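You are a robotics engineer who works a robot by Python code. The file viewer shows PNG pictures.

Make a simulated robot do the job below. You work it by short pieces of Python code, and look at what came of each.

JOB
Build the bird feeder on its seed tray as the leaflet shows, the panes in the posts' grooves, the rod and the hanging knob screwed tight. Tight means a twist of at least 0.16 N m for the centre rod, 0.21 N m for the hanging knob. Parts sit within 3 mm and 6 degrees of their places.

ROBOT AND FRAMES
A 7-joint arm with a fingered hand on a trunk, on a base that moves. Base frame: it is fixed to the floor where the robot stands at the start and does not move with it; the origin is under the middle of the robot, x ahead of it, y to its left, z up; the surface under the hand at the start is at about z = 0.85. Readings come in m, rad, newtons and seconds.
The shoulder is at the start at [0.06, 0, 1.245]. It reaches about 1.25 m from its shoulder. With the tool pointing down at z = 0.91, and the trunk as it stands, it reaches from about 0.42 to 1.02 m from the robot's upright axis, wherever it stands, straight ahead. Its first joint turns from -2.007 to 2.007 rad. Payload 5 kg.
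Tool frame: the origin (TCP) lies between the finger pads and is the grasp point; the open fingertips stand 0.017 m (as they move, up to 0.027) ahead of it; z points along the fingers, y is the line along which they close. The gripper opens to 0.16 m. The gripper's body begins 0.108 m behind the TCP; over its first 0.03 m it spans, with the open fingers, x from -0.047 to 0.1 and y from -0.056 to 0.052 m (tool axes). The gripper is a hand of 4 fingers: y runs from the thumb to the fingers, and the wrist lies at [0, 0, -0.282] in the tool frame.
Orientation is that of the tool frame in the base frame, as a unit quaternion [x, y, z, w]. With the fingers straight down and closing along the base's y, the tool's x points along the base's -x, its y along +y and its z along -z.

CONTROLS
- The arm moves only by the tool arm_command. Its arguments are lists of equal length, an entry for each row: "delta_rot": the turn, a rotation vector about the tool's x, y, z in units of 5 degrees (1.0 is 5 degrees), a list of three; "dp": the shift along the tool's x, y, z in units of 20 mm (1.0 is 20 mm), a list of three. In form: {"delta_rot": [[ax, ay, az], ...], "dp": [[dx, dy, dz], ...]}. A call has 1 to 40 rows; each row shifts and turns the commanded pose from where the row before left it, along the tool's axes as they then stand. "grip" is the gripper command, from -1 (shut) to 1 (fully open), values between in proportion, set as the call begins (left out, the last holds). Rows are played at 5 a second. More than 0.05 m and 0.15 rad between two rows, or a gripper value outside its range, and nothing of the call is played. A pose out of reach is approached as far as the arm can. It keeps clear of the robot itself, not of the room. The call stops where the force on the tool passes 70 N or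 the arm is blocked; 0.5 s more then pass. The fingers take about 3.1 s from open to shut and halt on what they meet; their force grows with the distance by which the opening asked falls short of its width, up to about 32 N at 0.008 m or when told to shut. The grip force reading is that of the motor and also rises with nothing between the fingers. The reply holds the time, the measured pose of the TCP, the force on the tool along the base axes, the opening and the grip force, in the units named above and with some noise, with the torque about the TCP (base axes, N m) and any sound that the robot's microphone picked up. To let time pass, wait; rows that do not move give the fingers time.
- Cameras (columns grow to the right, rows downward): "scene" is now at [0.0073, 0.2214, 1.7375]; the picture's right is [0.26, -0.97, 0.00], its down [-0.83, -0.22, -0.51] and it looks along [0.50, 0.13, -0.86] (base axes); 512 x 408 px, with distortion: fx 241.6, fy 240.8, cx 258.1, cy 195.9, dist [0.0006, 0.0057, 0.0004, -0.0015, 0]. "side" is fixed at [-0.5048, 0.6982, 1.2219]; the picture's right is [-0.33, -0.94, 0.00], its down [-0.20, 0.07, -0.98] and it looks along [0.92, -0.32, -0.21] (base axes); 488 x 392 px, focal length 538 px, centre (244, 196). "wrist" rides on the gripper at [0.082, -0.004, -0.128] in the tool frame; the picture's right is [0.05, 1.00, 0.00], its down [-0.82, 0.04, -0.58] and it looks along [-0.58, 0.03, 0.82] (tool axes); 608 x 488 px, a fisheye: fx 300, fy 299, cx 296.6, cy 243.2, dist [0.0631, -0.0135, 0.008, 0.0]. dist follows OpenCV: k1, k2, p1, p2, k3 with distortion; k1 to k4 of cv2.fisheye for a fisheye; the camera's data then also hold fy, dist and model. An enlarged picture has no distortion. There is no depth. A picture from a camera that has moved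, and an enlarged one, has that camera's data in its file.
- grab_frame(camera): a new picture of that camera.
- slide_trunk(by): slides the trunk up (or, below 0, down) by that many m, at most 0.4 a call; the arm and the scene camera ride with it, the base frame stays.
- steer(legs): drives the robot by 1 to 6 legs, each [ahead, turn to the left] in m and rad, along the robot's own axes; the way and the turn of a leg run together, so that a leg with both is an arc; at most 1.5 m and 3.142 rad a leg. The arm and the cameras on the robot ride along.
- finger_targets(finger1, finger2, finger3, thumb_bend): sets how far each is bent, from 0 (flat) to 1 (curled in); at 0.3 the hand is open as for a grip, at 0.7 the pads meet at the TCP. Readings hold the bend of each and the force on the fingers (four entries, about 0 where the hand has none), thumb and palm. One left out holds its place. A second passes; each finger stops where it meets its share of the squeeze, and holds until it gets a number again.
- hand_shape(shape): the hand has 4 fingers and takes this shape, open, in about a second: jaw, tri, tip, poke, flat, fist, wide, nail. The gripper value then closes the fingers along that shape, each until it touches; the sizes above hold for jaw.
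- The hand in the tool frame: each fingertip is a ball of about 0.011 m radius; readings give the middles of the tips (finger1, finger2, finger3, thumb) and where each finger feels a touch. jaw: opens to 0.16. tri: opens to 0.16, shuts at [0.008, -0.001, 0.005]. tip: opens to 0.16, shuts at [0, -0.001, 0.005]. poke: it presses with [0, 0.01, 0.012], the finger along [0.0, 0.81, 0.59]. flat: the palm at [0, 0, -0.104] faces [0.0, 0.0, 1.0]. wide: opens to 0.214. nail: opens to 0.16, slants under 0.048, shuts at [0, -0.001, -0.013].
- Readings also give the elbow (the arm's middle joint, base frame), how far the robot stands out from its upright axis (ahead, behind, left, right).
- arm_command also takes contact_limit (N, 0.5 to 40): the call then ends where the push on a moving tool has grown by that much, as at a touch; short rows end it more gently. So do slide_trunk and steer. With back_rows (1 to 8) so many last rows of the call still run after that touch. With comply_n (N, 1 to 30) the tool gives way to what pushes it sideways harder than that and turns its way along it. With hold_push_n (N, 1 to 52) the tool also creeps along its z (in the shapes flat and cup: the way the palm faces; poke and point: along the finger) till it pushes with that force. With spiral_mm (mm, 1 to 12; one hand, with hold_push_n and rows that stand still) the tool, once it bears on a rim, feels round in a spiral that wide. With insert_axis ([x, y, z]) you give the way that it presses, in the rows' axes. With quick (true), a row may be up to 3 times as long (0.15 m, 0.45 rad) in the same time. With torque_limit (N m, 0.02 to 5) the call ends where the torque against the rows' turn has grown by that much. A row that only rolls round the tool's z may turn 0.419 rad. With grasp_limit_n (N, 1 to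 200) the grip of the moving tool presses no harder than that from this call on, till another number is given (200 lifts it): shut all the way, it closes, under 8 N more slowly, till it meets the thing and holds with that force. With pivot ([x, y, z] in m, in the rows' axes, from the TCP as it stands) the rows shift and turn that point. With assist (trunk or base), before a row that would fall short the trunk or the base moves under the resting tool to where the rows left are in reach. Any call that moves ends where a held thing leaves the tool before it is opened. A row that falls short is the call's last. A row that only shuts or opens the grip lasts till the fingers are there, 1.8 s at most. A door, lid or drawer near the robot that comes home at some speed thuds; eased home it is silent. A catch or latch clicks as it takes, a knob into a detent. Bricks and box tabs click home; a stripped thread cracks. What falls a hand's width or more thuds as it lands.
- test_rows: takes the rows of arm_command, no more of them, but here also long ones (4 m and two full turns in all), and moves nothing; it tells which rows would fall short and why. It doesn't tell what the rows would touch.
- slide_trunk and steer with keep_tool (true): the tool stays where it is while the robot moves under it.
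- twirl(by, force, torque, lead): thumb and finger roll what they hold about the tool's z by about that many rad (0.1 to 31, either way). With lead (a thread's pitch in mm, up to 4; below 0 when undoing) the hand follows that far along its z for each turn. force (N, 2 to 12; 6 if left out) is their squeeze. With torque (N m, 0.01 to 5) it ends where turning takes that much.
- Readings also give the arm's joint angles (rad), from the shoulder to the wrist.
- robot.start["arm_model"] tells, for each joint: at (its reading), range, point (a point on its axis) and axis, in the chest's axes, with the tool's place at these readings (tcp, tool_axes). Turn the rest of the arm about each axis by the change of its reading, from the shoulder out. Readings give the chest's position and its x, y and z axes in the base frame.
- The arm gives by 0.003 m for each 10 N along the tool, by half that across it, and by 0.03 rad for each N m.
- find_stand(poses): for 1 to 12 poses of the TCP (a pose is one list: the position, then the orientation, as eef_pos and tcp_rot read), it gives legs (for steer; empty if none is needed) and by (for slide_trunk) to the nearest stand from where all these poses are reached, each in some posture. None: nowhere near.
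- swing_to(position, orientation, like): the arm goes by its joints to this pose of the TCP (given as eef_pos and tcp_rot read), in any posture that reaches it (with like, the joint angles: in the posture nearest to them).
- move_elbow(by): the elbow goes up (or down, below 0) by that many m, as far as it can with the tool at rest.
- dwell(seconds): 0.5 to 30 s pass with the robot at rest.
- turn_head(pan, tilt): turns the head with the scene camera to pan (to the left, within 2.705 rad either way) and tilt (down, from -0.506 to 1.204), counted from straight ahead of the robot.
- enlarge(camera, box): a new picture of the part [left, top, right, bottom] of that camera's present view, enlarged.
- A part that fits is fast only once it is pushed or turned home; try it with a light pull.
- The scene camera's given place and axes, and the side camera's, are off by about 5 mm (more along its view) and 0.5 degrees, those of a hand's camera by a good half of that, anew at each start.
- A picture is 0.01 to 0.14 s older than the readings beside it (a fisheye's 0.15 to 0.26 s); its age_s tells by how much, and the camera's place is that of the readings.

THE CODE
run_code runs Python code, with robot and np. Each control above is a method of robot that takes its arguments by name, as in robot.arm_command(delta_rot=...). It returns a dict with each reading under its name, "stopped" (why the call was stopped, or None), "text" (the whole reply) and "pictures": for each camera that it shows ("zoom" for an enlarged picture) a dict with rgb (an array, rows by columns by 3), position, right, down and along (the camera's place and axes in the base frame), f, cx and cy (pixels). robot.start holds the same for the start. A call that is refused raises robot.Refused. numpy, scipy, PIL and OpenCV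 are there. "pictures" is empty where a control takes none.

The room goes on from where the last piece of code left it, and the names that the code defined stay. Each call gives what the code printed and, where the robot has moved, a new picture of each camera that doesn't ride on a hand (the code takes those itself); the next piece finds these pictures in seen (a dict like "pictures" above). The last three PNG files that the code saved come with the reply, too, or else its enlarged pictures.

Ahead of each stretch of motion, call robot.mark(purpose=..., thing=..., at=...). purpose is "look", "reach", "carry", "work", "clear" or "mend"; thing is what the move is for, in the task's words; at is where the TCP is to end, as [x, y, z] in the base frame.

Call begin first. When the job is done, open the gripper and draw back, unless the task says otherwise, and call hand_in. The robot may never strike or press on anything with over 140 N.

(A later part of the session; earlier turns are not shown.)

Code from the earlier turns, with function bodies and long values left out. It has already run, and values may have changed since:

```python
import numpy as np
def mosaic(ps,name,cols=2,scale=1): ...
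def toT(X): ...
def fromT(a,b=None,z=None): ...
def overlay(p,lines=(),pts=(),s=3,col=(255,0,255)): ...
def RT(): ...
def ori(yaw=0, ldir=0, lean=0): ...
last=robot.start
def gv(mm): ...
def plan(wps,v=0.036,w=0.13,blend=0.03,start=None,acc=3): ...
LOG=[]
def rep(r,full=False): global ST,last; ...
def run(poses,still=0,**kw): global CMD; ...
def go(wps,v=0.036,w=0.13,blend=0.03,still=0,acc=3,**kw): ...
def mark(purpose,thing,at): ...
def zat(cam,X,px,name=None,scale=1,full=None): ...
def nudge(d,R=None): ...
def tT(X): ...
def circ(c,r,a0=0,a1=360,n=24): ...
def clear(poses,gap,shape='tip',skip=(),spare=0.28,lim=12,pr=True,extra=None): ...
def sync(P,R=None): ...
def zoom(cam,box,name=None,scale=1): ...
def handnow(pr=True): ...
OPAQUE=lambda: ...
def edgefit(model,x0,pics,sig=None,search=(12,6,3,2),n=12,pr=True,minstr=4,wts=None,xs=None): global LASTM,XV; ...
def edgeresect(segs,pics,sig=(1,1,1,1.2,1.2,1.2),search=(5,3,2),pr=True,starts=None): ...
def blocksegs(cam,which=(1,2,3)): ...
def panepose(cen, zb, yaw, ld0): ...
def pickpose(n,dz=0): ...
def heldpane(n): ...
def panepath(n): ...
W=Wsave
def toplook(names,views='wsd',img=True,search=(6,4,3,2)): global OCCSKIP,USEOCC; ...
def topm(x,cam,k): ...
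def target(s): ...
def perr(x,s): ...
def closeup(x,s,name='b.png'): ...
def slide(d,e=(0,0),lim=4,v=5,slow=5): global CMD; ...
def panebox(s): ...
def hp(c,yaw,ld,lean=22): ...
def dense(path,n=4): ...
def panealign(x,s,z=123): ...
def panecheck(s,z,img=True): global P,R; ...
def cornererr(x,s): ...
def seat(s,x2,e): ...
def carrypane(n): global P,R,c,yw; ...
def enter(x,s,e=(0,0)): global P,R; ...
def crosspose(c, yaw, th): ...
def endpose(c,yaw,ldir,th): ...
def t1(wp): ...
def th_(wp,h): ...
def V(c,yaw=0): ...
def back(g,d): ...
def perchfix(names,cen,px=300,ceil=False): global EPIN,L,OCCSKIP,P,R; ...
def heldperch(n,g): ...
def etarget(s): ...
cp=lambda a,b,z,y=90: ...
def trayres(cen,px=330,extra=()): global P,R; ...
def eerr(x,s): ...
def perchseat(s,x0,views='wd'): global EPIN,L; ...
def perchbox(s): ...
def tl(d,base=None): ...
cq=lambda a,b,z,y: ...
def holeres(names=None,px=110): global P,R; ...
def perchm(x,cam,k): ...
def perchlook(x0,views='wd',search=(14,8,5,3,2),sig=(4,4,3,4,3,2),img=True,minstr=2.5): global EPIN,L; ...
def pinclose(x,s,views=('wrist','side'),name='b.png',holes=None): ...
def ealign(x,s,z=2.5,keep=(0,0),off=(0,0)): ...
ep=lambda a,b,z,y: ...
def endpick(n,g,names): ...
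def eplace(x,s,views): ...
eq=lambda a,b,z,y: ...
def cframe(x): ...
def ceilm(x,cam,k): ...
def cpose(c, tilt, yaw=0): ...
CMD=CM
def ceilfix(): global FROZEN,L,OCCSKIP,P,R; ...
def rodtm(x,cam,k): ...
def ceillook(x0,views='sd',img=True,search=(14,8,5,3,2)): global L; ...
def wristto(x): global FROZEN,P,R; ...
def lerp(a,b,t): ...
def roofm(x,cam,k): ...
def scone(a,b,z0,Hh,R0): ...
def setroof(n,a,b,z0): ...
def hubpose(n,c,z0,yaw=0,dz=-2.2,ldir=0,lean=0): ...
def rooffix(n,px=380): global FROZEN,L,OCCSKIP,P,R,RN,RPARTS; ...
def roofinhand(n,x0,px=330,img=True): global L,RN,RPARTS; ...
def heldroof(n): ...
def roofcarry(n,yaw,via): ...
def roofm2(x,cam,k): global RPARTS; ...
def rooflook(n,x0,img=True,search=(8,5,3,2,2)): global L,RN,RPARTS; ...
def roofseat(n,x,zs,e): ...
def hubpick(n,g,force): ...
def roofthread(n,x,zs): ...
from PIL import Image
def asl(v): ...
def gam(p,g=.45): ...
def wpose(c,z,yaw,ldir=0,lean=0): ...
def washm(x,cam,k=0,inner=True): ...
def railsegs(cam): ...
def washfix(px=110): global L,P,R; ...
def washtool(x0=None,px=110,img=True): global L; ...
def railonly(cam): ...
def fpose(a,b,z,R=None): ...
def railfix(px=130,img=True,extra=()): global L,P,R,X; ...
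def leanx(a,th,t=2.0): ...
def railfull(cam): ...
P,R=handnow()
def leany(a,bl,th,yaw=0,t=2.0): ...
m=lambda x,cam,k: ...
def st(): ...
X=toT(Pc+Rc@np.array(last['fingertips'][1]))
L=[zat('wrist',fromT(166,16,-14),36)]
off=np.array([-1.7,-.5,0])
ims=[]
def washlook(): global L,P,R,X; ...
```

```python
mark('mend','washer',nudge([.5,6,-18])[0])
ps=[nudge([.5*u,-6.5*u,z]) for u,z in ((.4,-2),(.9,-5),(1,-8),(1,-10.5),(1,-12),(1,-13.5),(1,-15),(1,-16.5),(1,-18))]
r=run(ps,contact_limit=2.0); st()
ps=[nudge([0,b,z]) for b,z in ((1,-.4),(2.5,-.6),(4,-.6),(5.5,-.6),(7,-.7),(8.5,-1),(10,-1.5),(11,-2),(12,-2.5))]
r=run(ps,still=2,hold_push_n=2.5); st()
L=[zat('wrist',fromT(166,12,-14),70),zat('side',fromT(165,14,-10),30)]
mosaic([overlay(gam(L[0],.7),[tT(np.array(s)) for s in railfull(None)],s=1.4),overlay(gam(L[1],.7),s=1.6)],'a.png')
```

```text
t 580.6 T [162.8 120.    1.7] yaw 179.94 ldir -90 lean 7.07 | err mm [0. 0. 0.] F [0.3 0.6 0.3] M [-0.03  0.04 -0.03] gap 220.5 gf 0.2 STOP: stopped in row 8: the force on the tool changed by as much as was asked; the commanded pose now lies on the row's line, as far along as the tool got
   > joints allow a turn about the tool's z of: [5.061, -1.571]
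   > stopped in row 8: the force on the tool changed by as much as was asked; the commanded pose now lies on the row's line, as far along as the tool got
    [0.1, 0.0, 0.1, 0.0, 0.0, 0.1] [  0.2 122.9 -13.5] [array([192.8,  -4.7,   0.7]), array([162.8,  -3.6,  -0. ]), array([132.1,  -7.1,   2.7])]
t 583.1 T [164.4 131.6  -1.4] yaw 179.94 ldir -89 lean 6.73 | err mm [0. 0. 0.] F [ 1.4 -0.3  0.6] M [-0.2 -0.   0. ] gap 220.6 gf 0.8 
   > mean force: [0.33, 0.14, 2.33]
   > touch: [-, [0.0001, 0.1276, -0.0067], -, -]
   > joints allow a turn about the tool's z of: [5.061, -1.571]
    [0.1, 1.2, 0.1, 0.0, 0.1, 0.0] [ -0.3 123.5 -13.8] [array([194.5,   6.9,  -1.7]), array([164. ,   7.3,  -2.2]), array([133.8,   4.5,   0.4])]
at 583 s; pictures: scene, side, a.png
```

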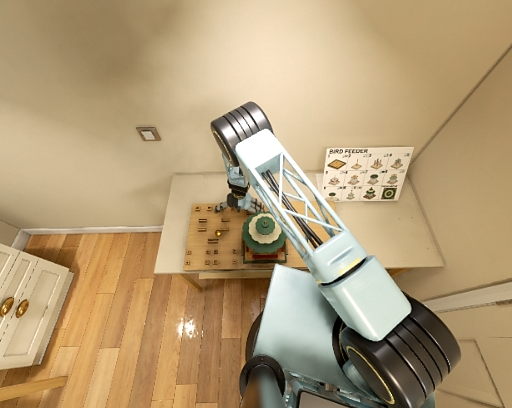

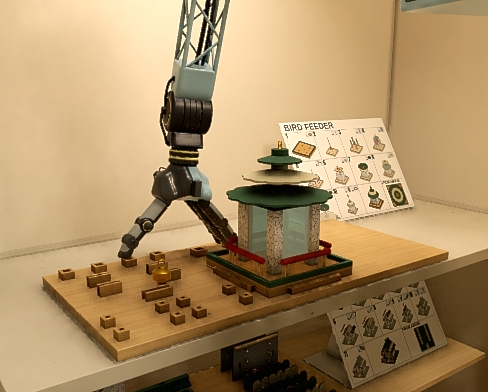

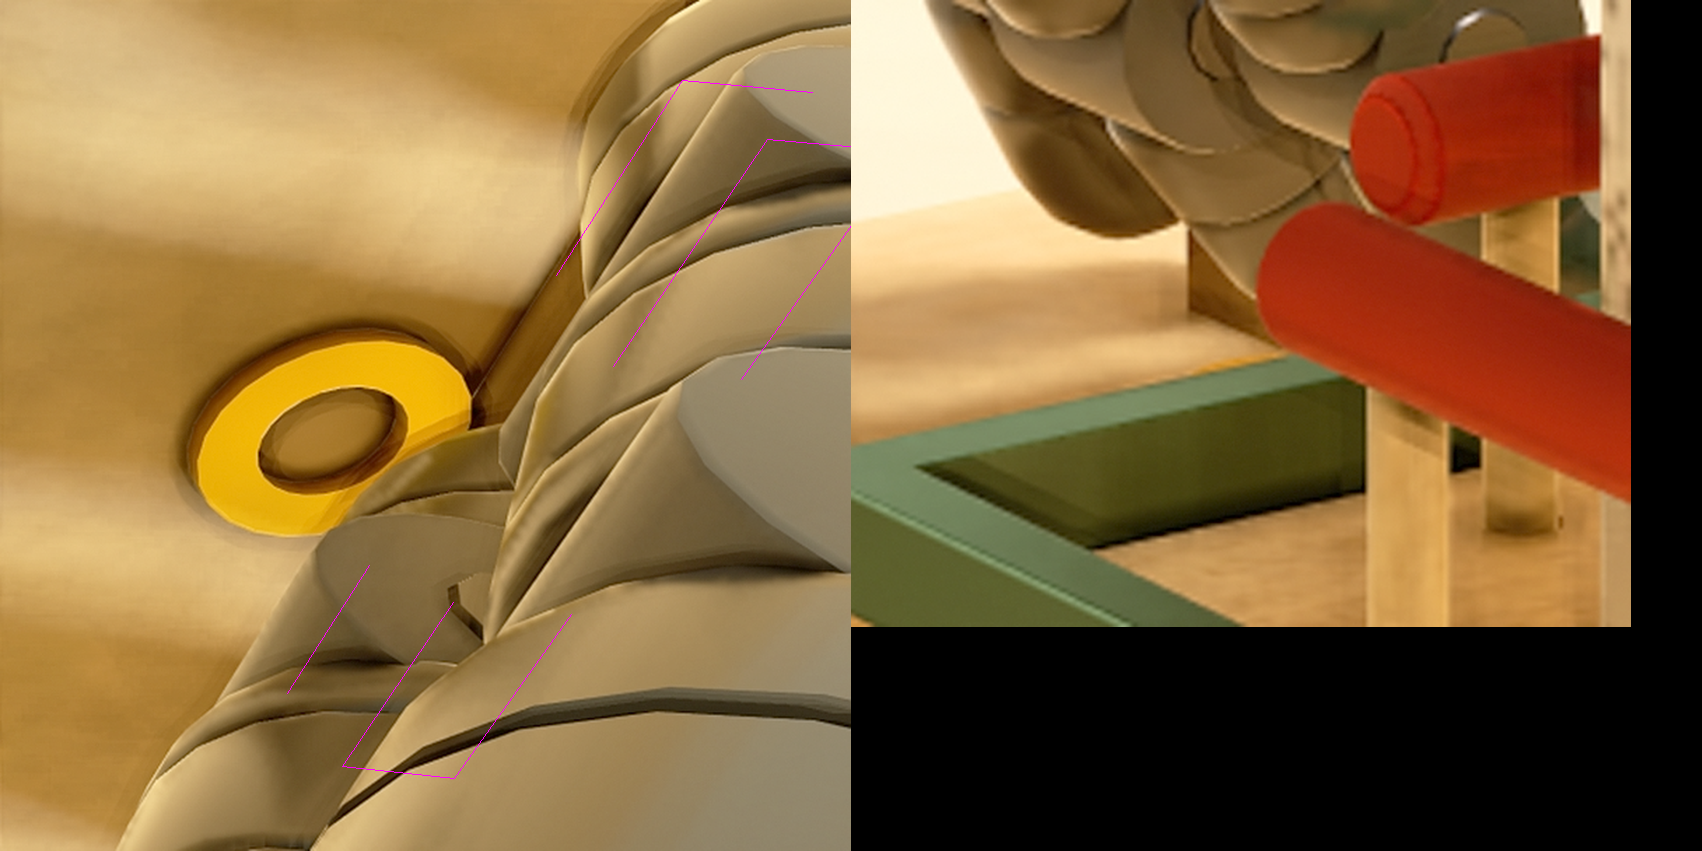

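```python
r=run([nudge([0,-1,5]),nudge([0,-3,14]),nudge([0,-4,19])])
r=rep(robot.finger_targets(finger2=0.15)); r=rep(robot.dwell(seconds=1.0)); st(); print(r['bend'])
def flatlook(c0,px=90,res=True):
    global L,P,R,X
    L=[zat('wrist',fromT(168,8,-12),px)]
    if res: edgeresect(railfull,L,sig=(1.5,1.5,.8,.5,.5,.5),search=(14,10,6,4,3,2),starts=[(0,0,0),(0,1,0),(0,-1,0),(1,1,0),(2,1,0),(2,0,0)])
    P,R=handnow()
    X=P+R@np.array(last['fingertips'][1]); print('pad',toT(X))
    L2=[zat('wrist',fromT(*c0,-16),45)]
    m=lambda x,cam,k:washm([x[0],x[1],-16.3,0,0,0],cam); best=None
    for s in ((0,0),(1.5,0),(-1.5,0),(0,1.5),(0,-1.5)):
        x=edgefit(m,np.array(c0)+s,L2,sig=[5,5],search=(20,14,9,5,3),n=3,pr=False)
        if best is None or LASTM[1]>best[0]: best=(LASTM[1],x)
    print(best)
    mosaic([overlay(gam(L2[0],.7),[tT(np.array(s)) for s in railfull(None)+m(best[1],None,0)],s=1.4),overlay(gam(L[0],.7),[tT(np.array(s)) for s in railfull(None)],pts=[X],s=1.4)],'a.png')
    return best[1]
cw=flatlook((164.5,12.5))
```

```text
t 584.3 T [163.  127.9  17.6] yaw 179.94 ldir -89 lean 6.97 | err mm [-1.4  0.3  0. ] F [ 0.4  0.5 -0.1] M [-0.    0.03  0.  ] gap 220.6 gf 0.1 
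   > joints allow a turn about the tool's z of: [5.061, -1.571]
t 585.6 T [163.2 128.   17.4] yaw 179.94 ldir -89 lean 6.97 | err mm [-1.3  0.4 -0.2] F [0.4 0.4 0.2] M [-0.03 -0.    0.  ] gap 220.6 gf 0.2 
   > mean force: [0.08, -0.07, -0.2]
t 586.6 T [163.2 128.   17.4] yaw 179.94 ldir -89 lean 6.97 | err mm [-1.3  0.4 -0.2] F [0.4 1.  0.1] M [-0.02 -0.02 -0.01] gap 220.6 gf 0.1 
   > mean force: [0.12, -0.09, 0.09]
    [0.0, 0.0, 0.1, 0.1, 0.1, 0.1] [ -0.2 110.8  -4.4] [array([193.3,   3.4,  16.5]), array([162.8,  17.5,   8.3]), array([132.6,   1. ,  18.7])]
[0.03, 0.15, 0.0, 0.03]
fit [ 1.03 -0.46 -0.99  0.02 -0.12 -0.11] sd [0.12 0.17 0.24 0.5  0.49 0.49] n [76] med px 0.32 inl 53
  true hand [163.47 127.    14.79] yaw -179.91 ldir -89 lean 7.09 | cam-read [162.44 127.46  15.79] | cmd [164.43 127.6   17.61] yaw 179.94 ldir -89 lean 6.73
pad [163.4449  16.4998   5.4925]
(np.int64(31), array([164.8479,  11.5882]))
at 587 s; pictures: scene, side, a.png
```

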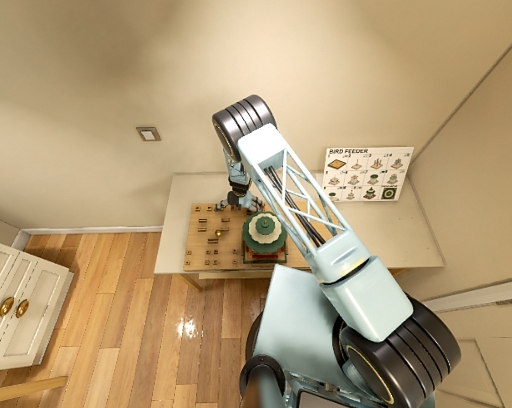

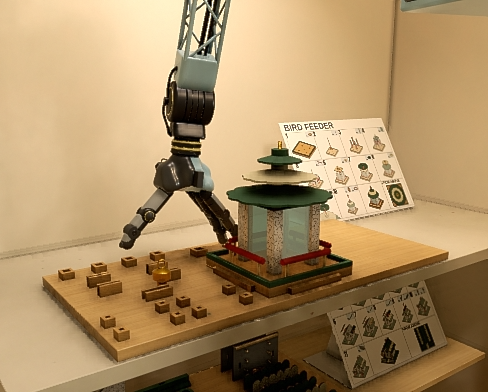

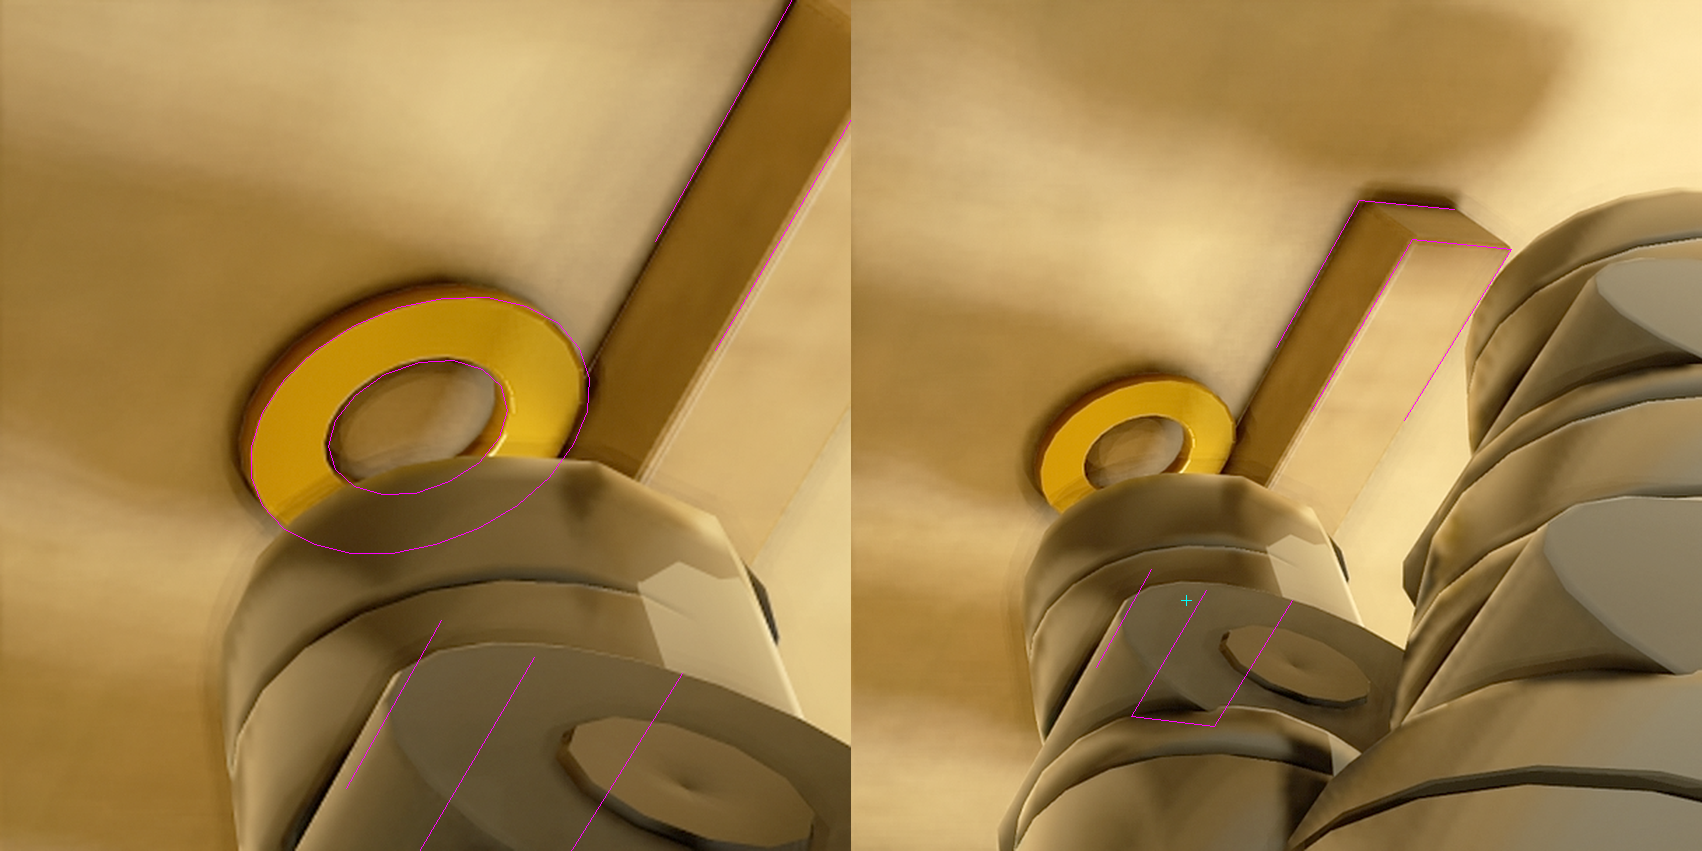

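```python
mark('mend','washer',nudge([.8,8,-16])[0])
ps=[nudge([.7*u,-3.2*u,z]) for u,z in ((.5,-2),(1,-5),(1,-8),(1,-10.5),(1,-12),(1,-13.5),(1,-15),(1,-16.5),(1,-18),(1,-19.5))]
r=run(ps,contact_limit=2.0); st()
ps=[nudge([0,b,z]) for b,z in ((0,-.5),(.5,-1),(1.5,-1.3),(3,-1.5),(4.5,-1.5),(6,-1.5),(7.5,-1.5),(9,-1.5),(10.5,-1.5),(12,-1.5))]
r=run(ps,still=2,hold_push_n=3); st()
L=[zat('wrist',fromT(166,16,-14),70),zat('side',fromT(165,14,-10),30)]
mosaic([overlay(gam(L[0],.7),[tT(np.array(s)) for s in railfull(None)],s=1.4),overlay(gam(L[1],.7),s=1.6)],'a.png')
```

```text
t 589.1 T [164.  125.    1.3] yaw 179.83 ldir -89 lean 6.62 | err mm [0. 0. 0.] F [ 0.1 -0.4  2.6] M [-0.18 -0.02  0.03] gap 220.6 gf 0.6 STOP: stopped in row 10: the force on the tool changed by as much as was asked; the commanded pose now lies on the row's line, as far along as the tool got
   > touch: [-, [-0.0004, 0.1094, 0.0062], -, -]
   > joints allow a turn about the tool's z of: [5.061, -1.571]
   > stopped in row 10: the force on the tool changed by as much as was asked; the commanded pose now lies on the row's line, as far along as the tool got
    [0.0, 1.7, 0.1, 0.0, 0.1, 0.0] [  0.6 110.   -2.9] [array([193.9,   0.3,   1.2]), array([164.3,  15.4,  -8.5]), array([133.2,  -2. ,   3.3])]
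t 591.8 T [164.7 135.4  -0.8] yaw 179.83 ldir -90 lean 6.73 | err mm [0. 0. 0.] F [ 0.5 -0.6  2.8] M [-0.25  0.01 -0.02] gap 220.6 gf 1.8 
   > mean force: [-0.26, -0.06, 1.68]
   > touch: [-, [-0.0007, 0.1147, 0.0035], -, -]
   > joints allow a turn about the tool's z of: [5.061, -1.571]
    [0.0, 2.7, 0.1, 0.0, 0.1, 0.0] [  0.5 111.1  -4.1] [array([194.6,  10.7,  -1.1]), array([164.9,  24.6,  -9.7]), array([133.9,   8.4,   1. ])]
at 592 s; pictures: scene, side, a.png
```

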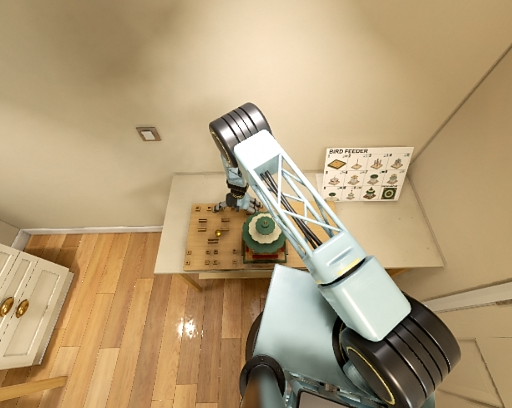

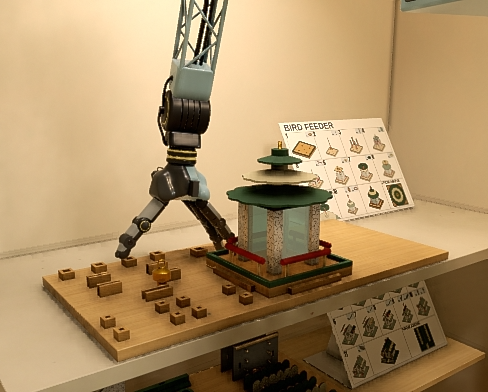

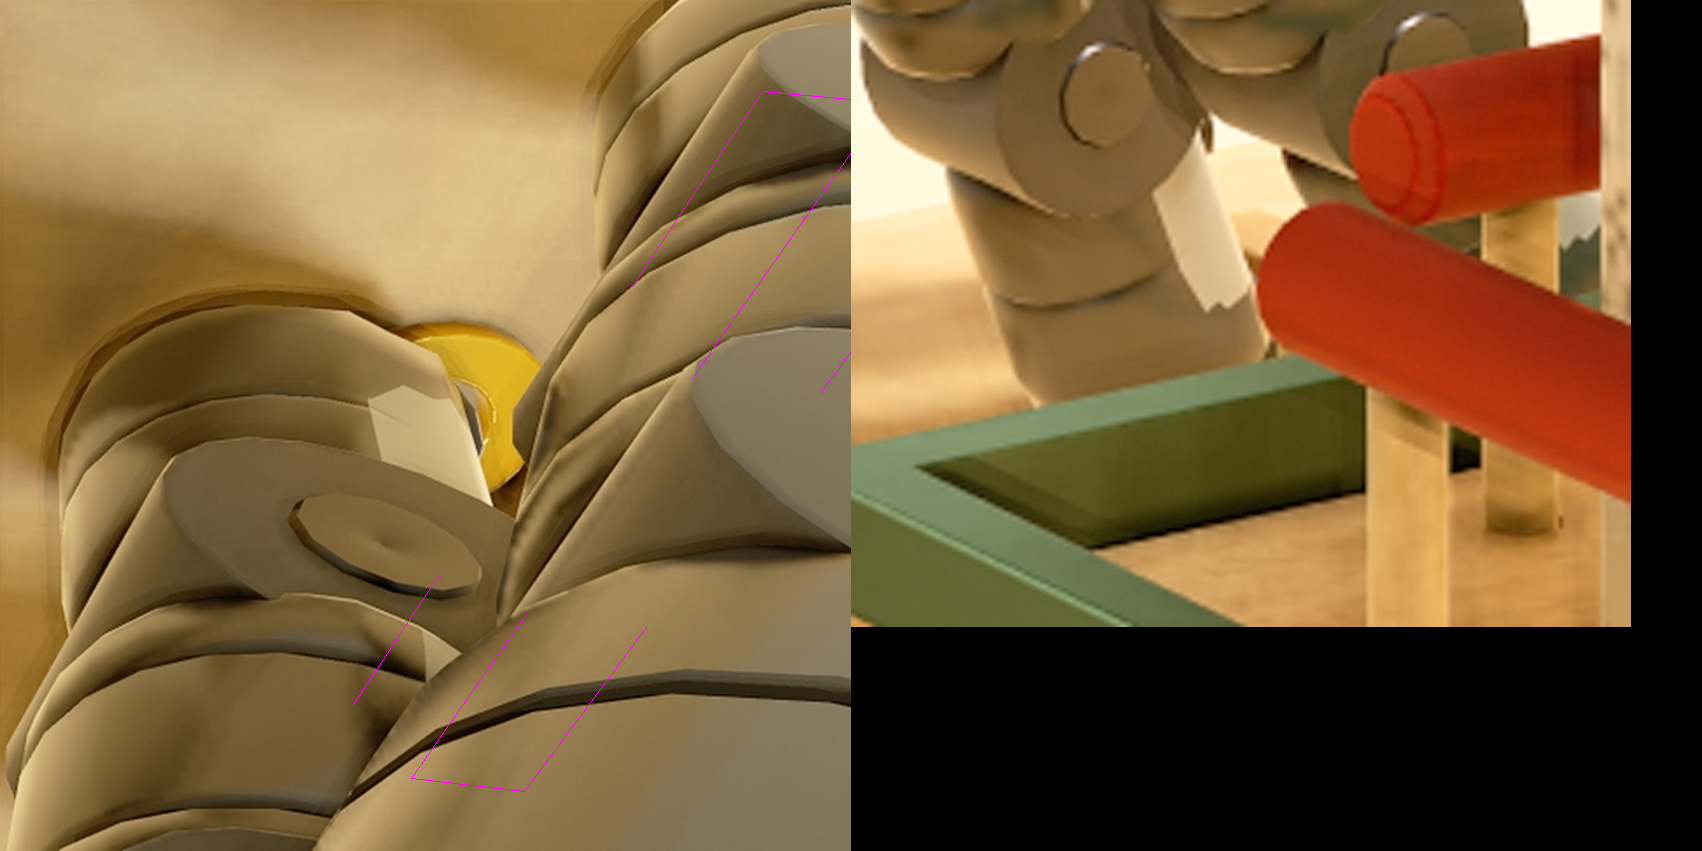

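```python
Pc,Rc=handnow(); X=toT(Pc+Rc@np.array(last['fingertips'][1])); print(X)
L2=[zat('wrist',fromT(164.5,12,-16),40)]
def m(x,cam,k):
    c=np.array([x[0],x[1],-16.3]); S=circ(c,8,-75,5,8)+circ(c,4.2,-130,-50,5)+circ(c,8,-150,-125,3); return S
best=None
for s in ((0,0),(1.5,0),(-1.5,0),(0,1.5),(0,-1.5),(-1.5,1.5)):
    x=edgefit(m,np.array([164.,12.5])+s,L2,sig=[5,5],search=(20,14,9,5,3),n=3,pr=False)
    if best is None or LASTM[1]>best[0]: best=(LASTM[1],x)
print(best)
overlay(gam(L2[0],.7),[tT(np.array(s)) for s in washm([*best[1],-16.3,0,0,0],None)],pts=[tT(X)],s=1.4).save('a.png')
print(W['wall'](np.array([[250.,0,100],[300,0,100]])))
```

```text
true hand [165.15 137.55  -1.29] yaw 180.00 ldir -88 lean 6.83 | cam-read [165.15 137.55  -1.29] | cmd [164.72 135.37  -0.79] yaw 179.83 ldir -90 lean 6.73
[165.6421  26.7548 -10.4223]
(np.int64(19), array([165.4711,  13.743 ]))
[210. 160.]
at 592 s; pictures: a.png
```

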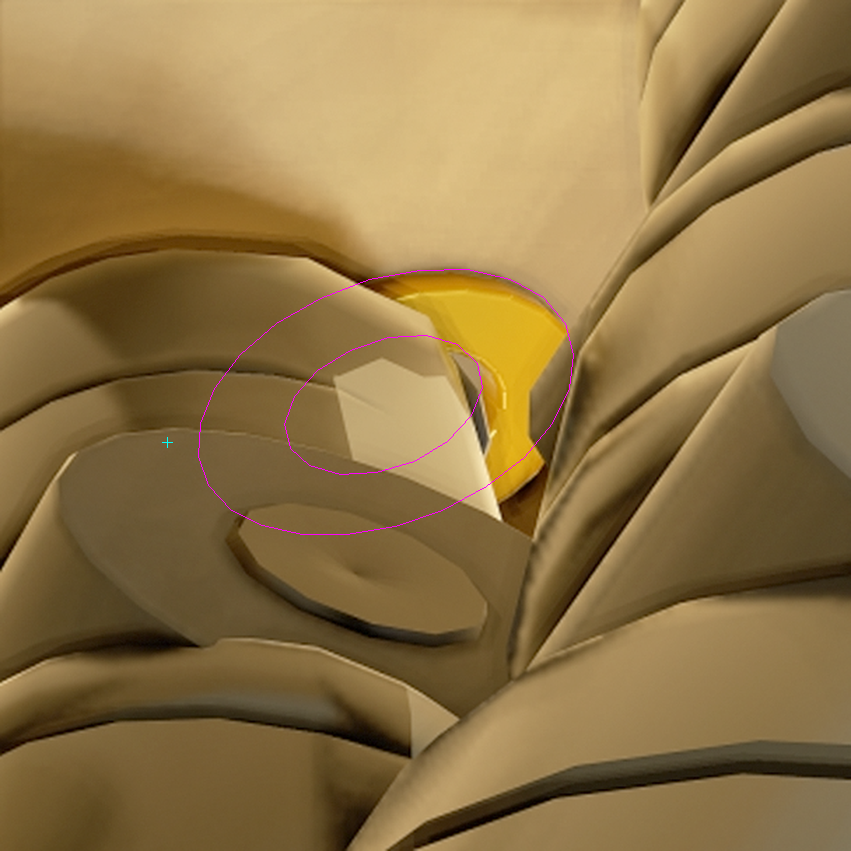

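```python
sync(P if False else CMD[0]+np.array([.8,1.0,0])/1000@RT().T)
YW=264
def npose(a,b,z,yaw=YW,ld=0,le=0): return fromT(a,b,z),ori(yaw,ld,le)
wp=[nudge([0,0,30]),npose(185,90,50,195),npose(200,30,55,245),npose(190,14.5,42),npose(174,14.5,22)]
path=plan(wp,v=0.022,w=.11,blend=.02); print(len(path),t1(path))
o=clear(dense(path)[:40],200,spare=0,lim=25); o=clear(dense(path)[10:],60,spare=0,lim=25)
fin=npose(164.8,14.3,-3); o=clear([fin],30,spare=0,lim=25); print(t1(path+[npose(164.8,14.3,-17)]))
```

```text
19 every row is in reach
clear: [('f2', 'board', -10.0, 0), ('f2', 'block', 1.7, 0), ('f1', 'rail', 3.1, 0), ('f3', 'rail', 3.1, 0), ('f1', 'board', 7.8, 0), ('f3', 'board', 7.9, 0), ('f2', 'rail', 11.9, 4), ('th', 'board', 15.7, 0), ('f3', 'rimF', 23.7, 0), ('f3', 'tray', 24.2, 0)]
clear: [('f2', 'block', 9.1, 0), ('palm', 'big', 15.7, 65), ('th', 'big', 18.6, 65), ('th', 'rimF', 19.1, 65), ('th', 'rail', 20.3, 65), ('th', 'tray', 23.1, 65), ('th', 'board', 23.5, 65), ('f2', 'board', 24.0, 65), ('th', 'perchF', 24.5, 65)]
clear: [('f2', 'rail', -3.0, 0), ('th', 'board', -1.5, 0), ('f2', 'board', -1.0, 0), ('th', 'rail', 1.2, 0), ('palm', 'big', 6.2, 0), ('th', 'perchF', 10.9, 0), ('th', 'rimF', 11.4, 0), ('th', 'tray', 16.5, 0), ('f1', 'board', 18.5, 0), ('f3', 'board', 18.5, 0)]
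every row is in reach
at 592 s; pictures: scene, side
```

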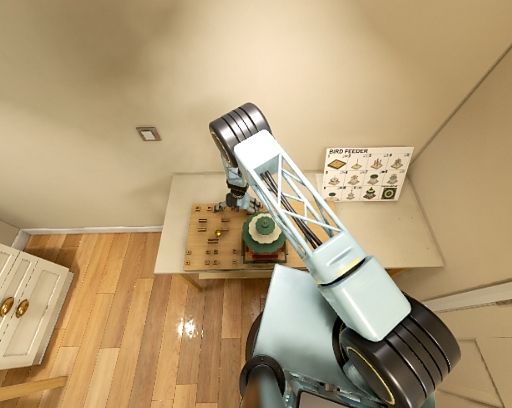

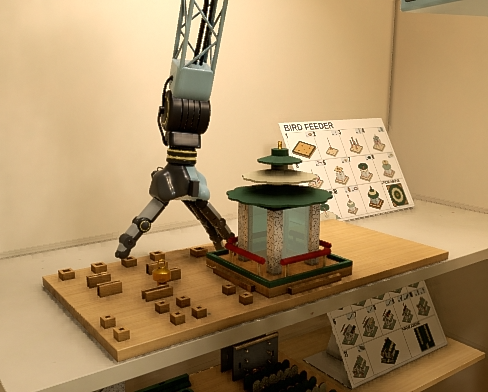

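```python
mark('mend','washer',npose(174,14.5,22)[0])
r=go([nudge([0,0,12]),nudge([4,-8,48])],v=0.022,blend=.01,acc=2)
wp=[npose(190,85,56,198),npose(204,30,55,245),npose(192,14.5,42),npose(174,14.5,22)]
path=plan(wp,v=0.018,w=.09,blend=.02); print(len(path),t1(path))
r=run(path,still=5,grip=gv(26),grasp_limit_n=5)
print(np.array(r['fingertips'])*1000,r['bend'],r['joint angles'])
Pc,Rc=handnow()
L=[zat('wrist',Pc+Rc@[0,0,.012],200),zat('side',Pc+Rc@[0,0,-.02],60)]
mosaic([overlay(gam(L[0],.7),[tT(np.array(s)) for s in railfull(None)],s=1.4),overlay(gam(L[1],.6),pts=[Pc+Rc@np.array(t) for t in r['fingertips']]+[Pc],s=1.7)],'a.png')
```

```text
t 593.0 T [167.4 129.6  47.2] yaw 179.94 ldir -90 lean 6.96 | err mm [-2.1  1.2 -0. ] F [-0.7 -0.6 -1.4] M [ 0.02 -0.02  0.01] gap 220.6 gf 0.0 
   > joints allow a turn about the tool's z of: [5.061, -1.571]
21 every row is in reach
t 598.3 T [172.   14.1  21.5] yaw -95.82 ldir -101 lean 0.16 | err mm [-2.  -0.4 -0.5] F [-0.1  0.2 -0.9] M [ 0.01 -0.01  0.01] gap 26.6 gf 0.0 
   > mean force: [0.13, 0.12, -0.33]
   > joints allow a turn about the tool's z of: [6.283, 0.0]
[[ 30.2 123.8 -14.3]
 [  0.5  24.7 -11.6]
 [-30.2 125.2 -15.6]
 [  0.5 -25.4 -14.6]] [0.02, 0.69, 0.01, 0.54] [-0.698, 1.241, -0.072, 1.679, -2.827, -0.234, -2.96]
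  true hand [173.54  15.13  21.16] yaw -95.69 ldir -88 lean 0.25 | cam-read [173.54  15.13  21.16] | cmd [174.   14.5  22. ] yaw -96.00 ldir -180 lean 0.00
at 598 s; pictures: scene, side, a.png
```

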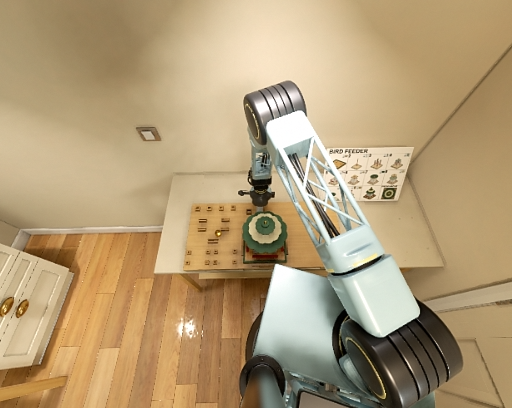

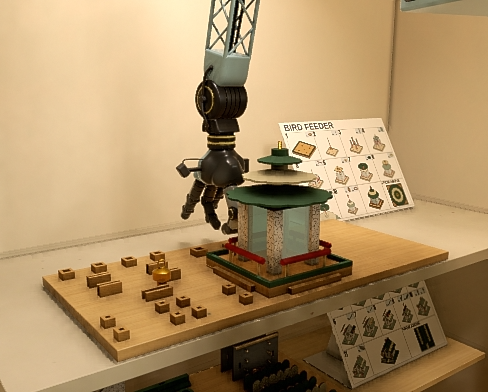

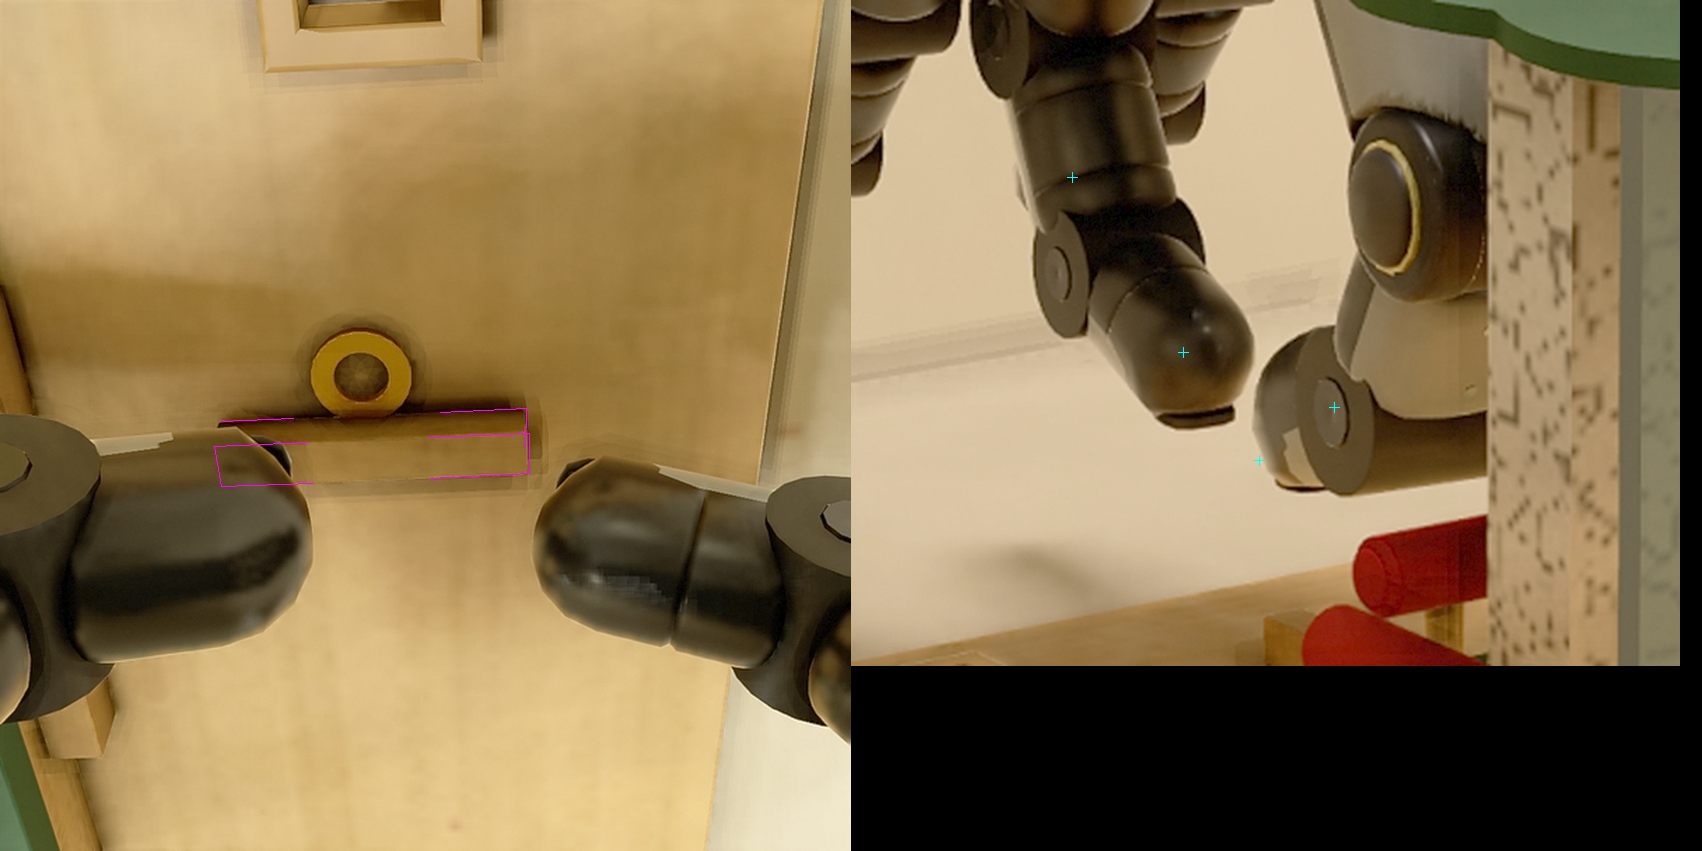

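```python
def tp(x,y,z): return Pc+Rc@np.array([x,y,z])/1000
A=zat('wrist',tp(0,-55,-40),300); B=zat('side',tp(0,-45,-50),80)
gl=lambda x:[[tp(x,y,z) for z in np.linspace(-120,0,13)] for y in (-40,-60,-80,-100)]+[[tp(x,y,z) for y in np.linspace(-100,-20,9)] for z in (0,-20,-40,-60,-80)]
mosaic([overlay(gam(A,.6),gl(14),s=1.5),overlay(gam(B,.6),gl(14),s=1.9)],'a.png')
for n in ('perchF','rimF','big','postFL','paneF'):
    print(n,[ (z,round(float(120-W[n](np.array([[120.,20,z]]))[0]),1)) for z in (5,12,20,30,40,130)])
```

```text
perchF [(5, 77.7), (12, 81.3), (20, 84.2), (30, 86.0), (40, 85.2), (130, 20.2)]
rimF [(5, 100.0), (12, 99.9), (20, 97.6), (30, 91.7), (40, 83.9), (130, -1.7)]
big [(5, -4.4), (12, 2.5), (20, 10.4), (30, 20.2), (40, 29.9), (130, 98.8)]
postFL [(5, 53.3), (12, 53.3), (20, 53.3), (30, 53.3), (40, 53.3), (130, 53.2)]
paneF [(5, 46.2), (12, 46.5), (20, 46.5), (30, 46.5), (40, 46.5), (130, 45.7)]
at 598 s; pictures: a.png
```

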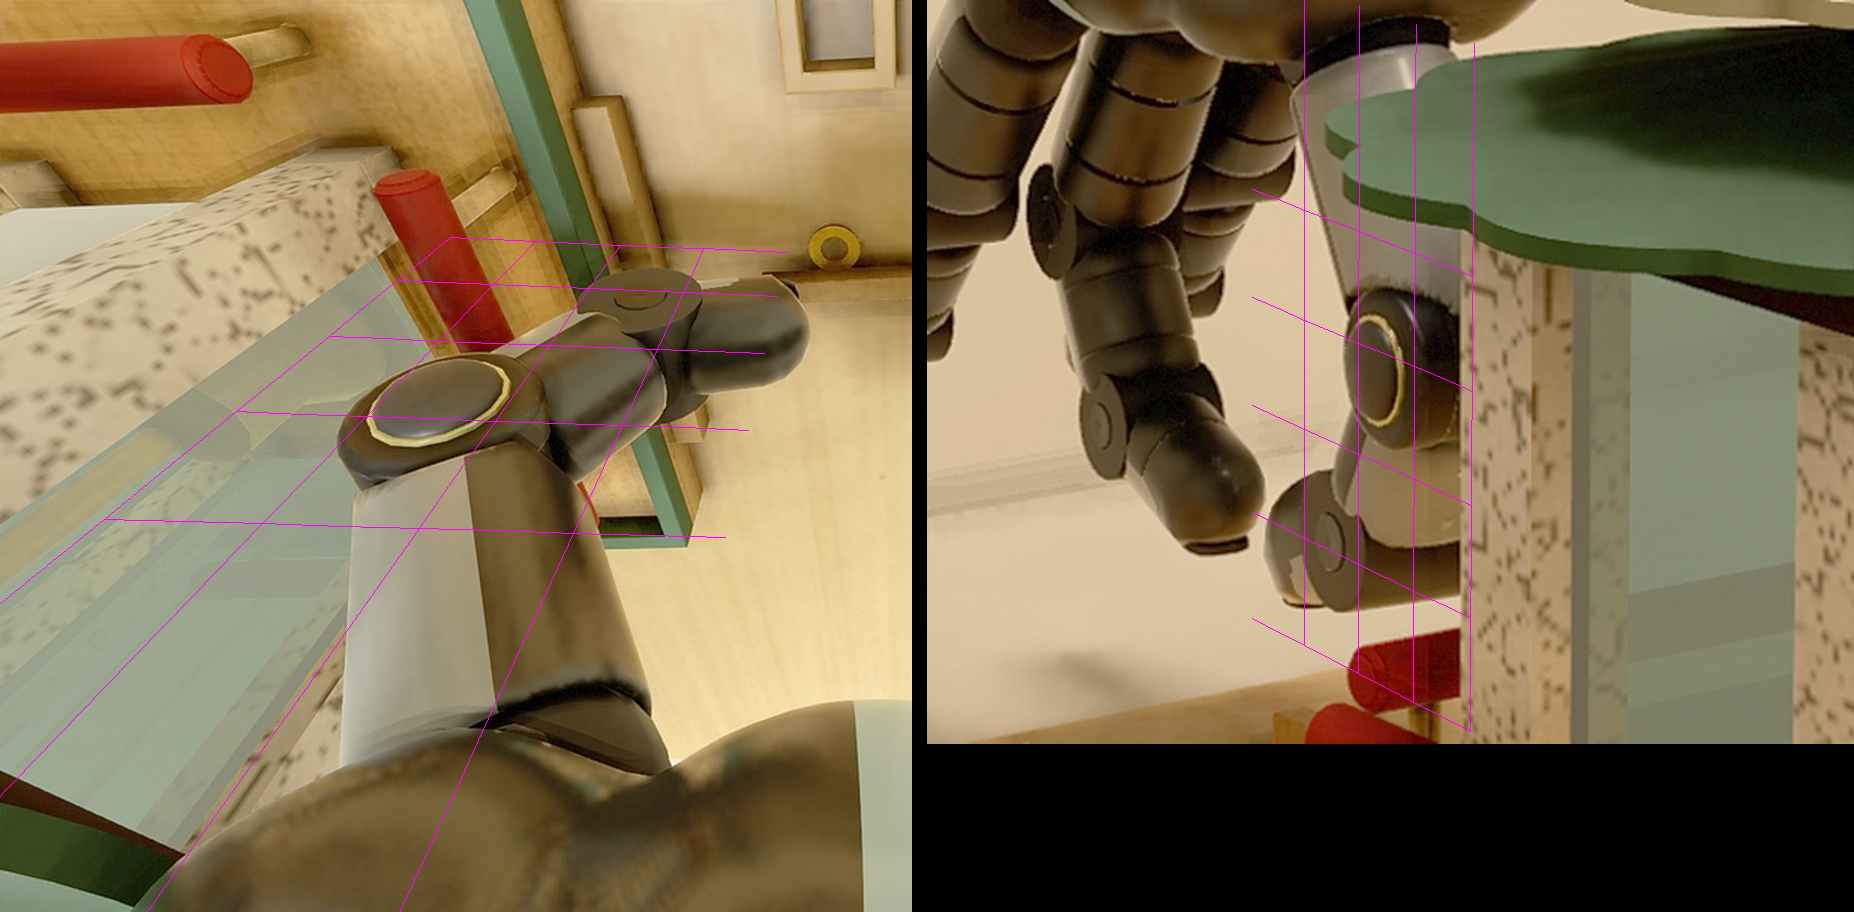

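```python
def rail4(cam):
    z=-10.35; h=4.0; zb=-18.3; f=lambda a,b:(np.array(a,float),np.array(b,float))
    return [f((156,h,z),(189,h,z)),f((158,-h,z),(189,-h,z)),f((190,h,z),(190,-h,z)),f((174,h,zb),(189,h,zb))]
def both(cam): return rail4(cam)+circ((164.8,12,-16.3),8,-60,240,18)+circ((164.8,12,-16.3),4.2,n=14)
L=[zat('wrist',fromT(168,8,-14),110)]
edgeresect(both,L,sig=(1.5,1.5,1.2,.5,.5,.5),search=(12,8,4,3,2),starts=[(0,0,0),(0,1,0),(0,-1,0),(1,0,0),(-1,0,0)]); P,R=handnow()
overlay(gam(L[0],.7),[tT(np.array(s)) for s in both(None)],s=1.6).save('a.png')
```

```text
fit [ 0.98 -0.14 -0.66  0.03 -0.03 -0.01] sd [0.03 0.1  0.19 0.5  0.5  0.49] n [372] med px 0.26 inl 245
  true hand [174.53  14.99  20.51] yaw -95.69 ldir -88 lean 0.25 | cam-read [173.54  15.13  21.16] | cmd [174.   14.5  22. ] yaw -96.00 ldir -180 lean 0.00
at 598 s; pictures: a.png
```

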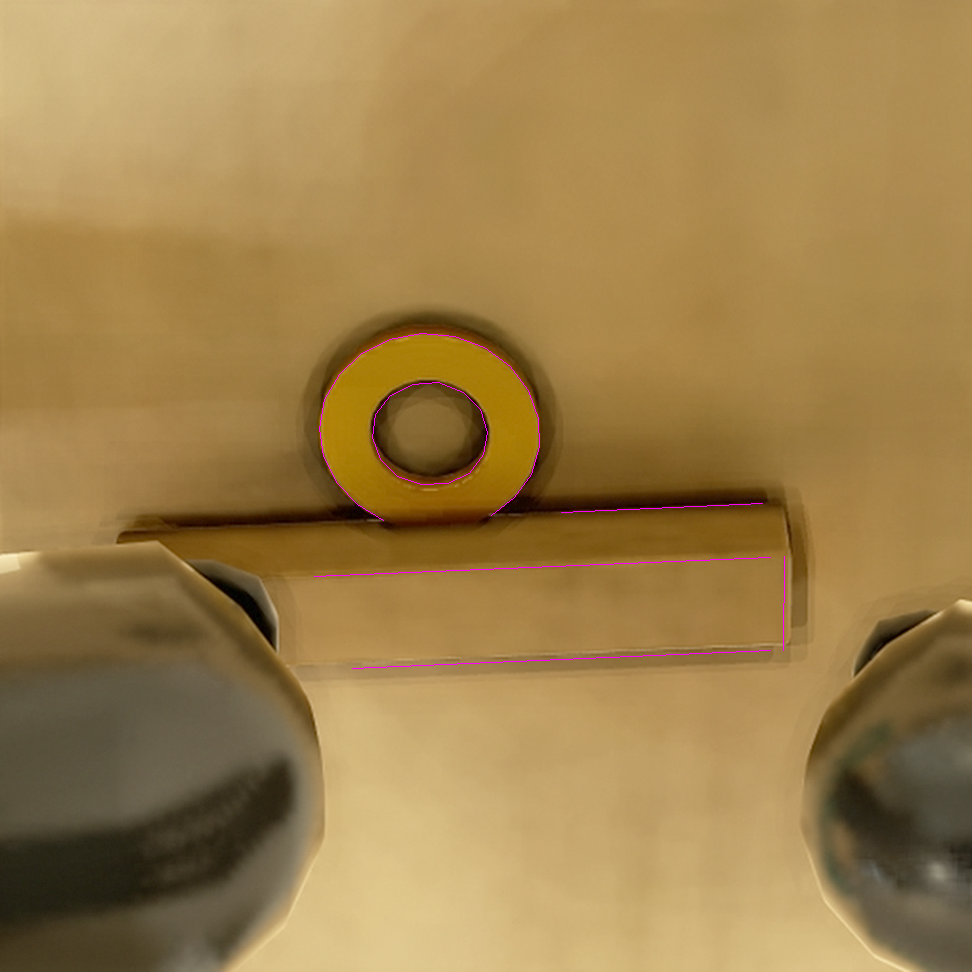

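```python
sync(P,R)
Rn=ori(264.3,0,1.0)
g=(fromT(167.2,15.2,-12.5),Rn); b0=tuple(CMD); ps=[]
for t,u in ((.08,.3),(.22,.6),(.4,.85),(.58,1),(.72,1),(.82,1),(.9,1),(.96,1),(1,1)):
    q=lerp(b0,g,t); q[0][:2]=lerp(b0,g,u)[0][:2]; ps.append(q)
print(t1(ps))
mark('mend','washer',fromT(167,15,-17))
r=run(ps,contact_limit=2.0,grip=gv(16))
r=run([],still=2); print(np.array(r['fingertips'])[[1,3]]*1000,r['finger forces'])
def nlook(px=100):
    global L,P,R
    L=[zat('wrist',fromT(166,11,-14),px)]
    edgeresect(lambda c:circ((164.8,12,-16.3),8,30,150,10)+circ((164.8,12,-16.3),4.2,30,150,6),L,sig=(1.5,1.5,.5,.3,.3,.3),search=(16,12,8,4,3,2),starts=[(0,0,0),(0,1,0),(0,-1,0),(1,0,0),(-1,0,0)]); P,R=handnow()
    print('washer top in tool',(R.T@(fromT(164.8,12,-16.3)-P)*1000).round(2))
    mosaic([overlay(gam(L[0],.6),[tT(np.array(s)) for s in both(None)],s=1.5),Image.fromarray(gam(zoom('wrist',[20,60,340,380]),.6)['rgb']).resize((912,912))],'a.png')
nlook()
```

```text
every row is in reach
t 600.5 T [164.9  15.8 -11.9] yaw -95.90 ldir -11 lean 1.13 | err mm [-2.3  0.6  0.6] F [ 0.6 -0.4  0.5] M [0.02 0.   0.04] gap 16.0 gf 0.1 
   > joints allow a turn about the tool's z of: [6.283, 0.0]
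t 601.0 T [164.8  15.9 -11.9] yaw -95.90 ldir -16 lean 1.06 | err mm [-2.4  0.7  0.6] F [-0.8 -0.4  0.1] M [0.04 0.02 0.02] gap 16.0 gf 0.0 
   > mean force: [0.1, 0.1, 0.06]
   > joints allow a turn about the tool's z of: [6.283, 0.0]
[[ -0.1  17.3 -11.7]
 [  0.4 -20.7 -14.6]] [0.0, 0.0, 0.1, 0.1, 0.1, 0.0]
fit [ 1.82  2.25  0.86 -0.03  0.    0.  ] sd [0.03 0.27 0.47 0.3  0.3  0.3 ] n [170] med px 0.27 inl 118
  true hand [167.01  16.14 -11.05] yaw -95.67 ldir -4 lean 1.17 | cam-read [165.19  13.89 -11.91] | cmd [167.2  15.2 -12.5] yaw -95.70 ldir -0 lean 1.00
washer top in tool [-4.34 -1.68  5.29]
at 601 s; pictures: scene, side, a.png
```

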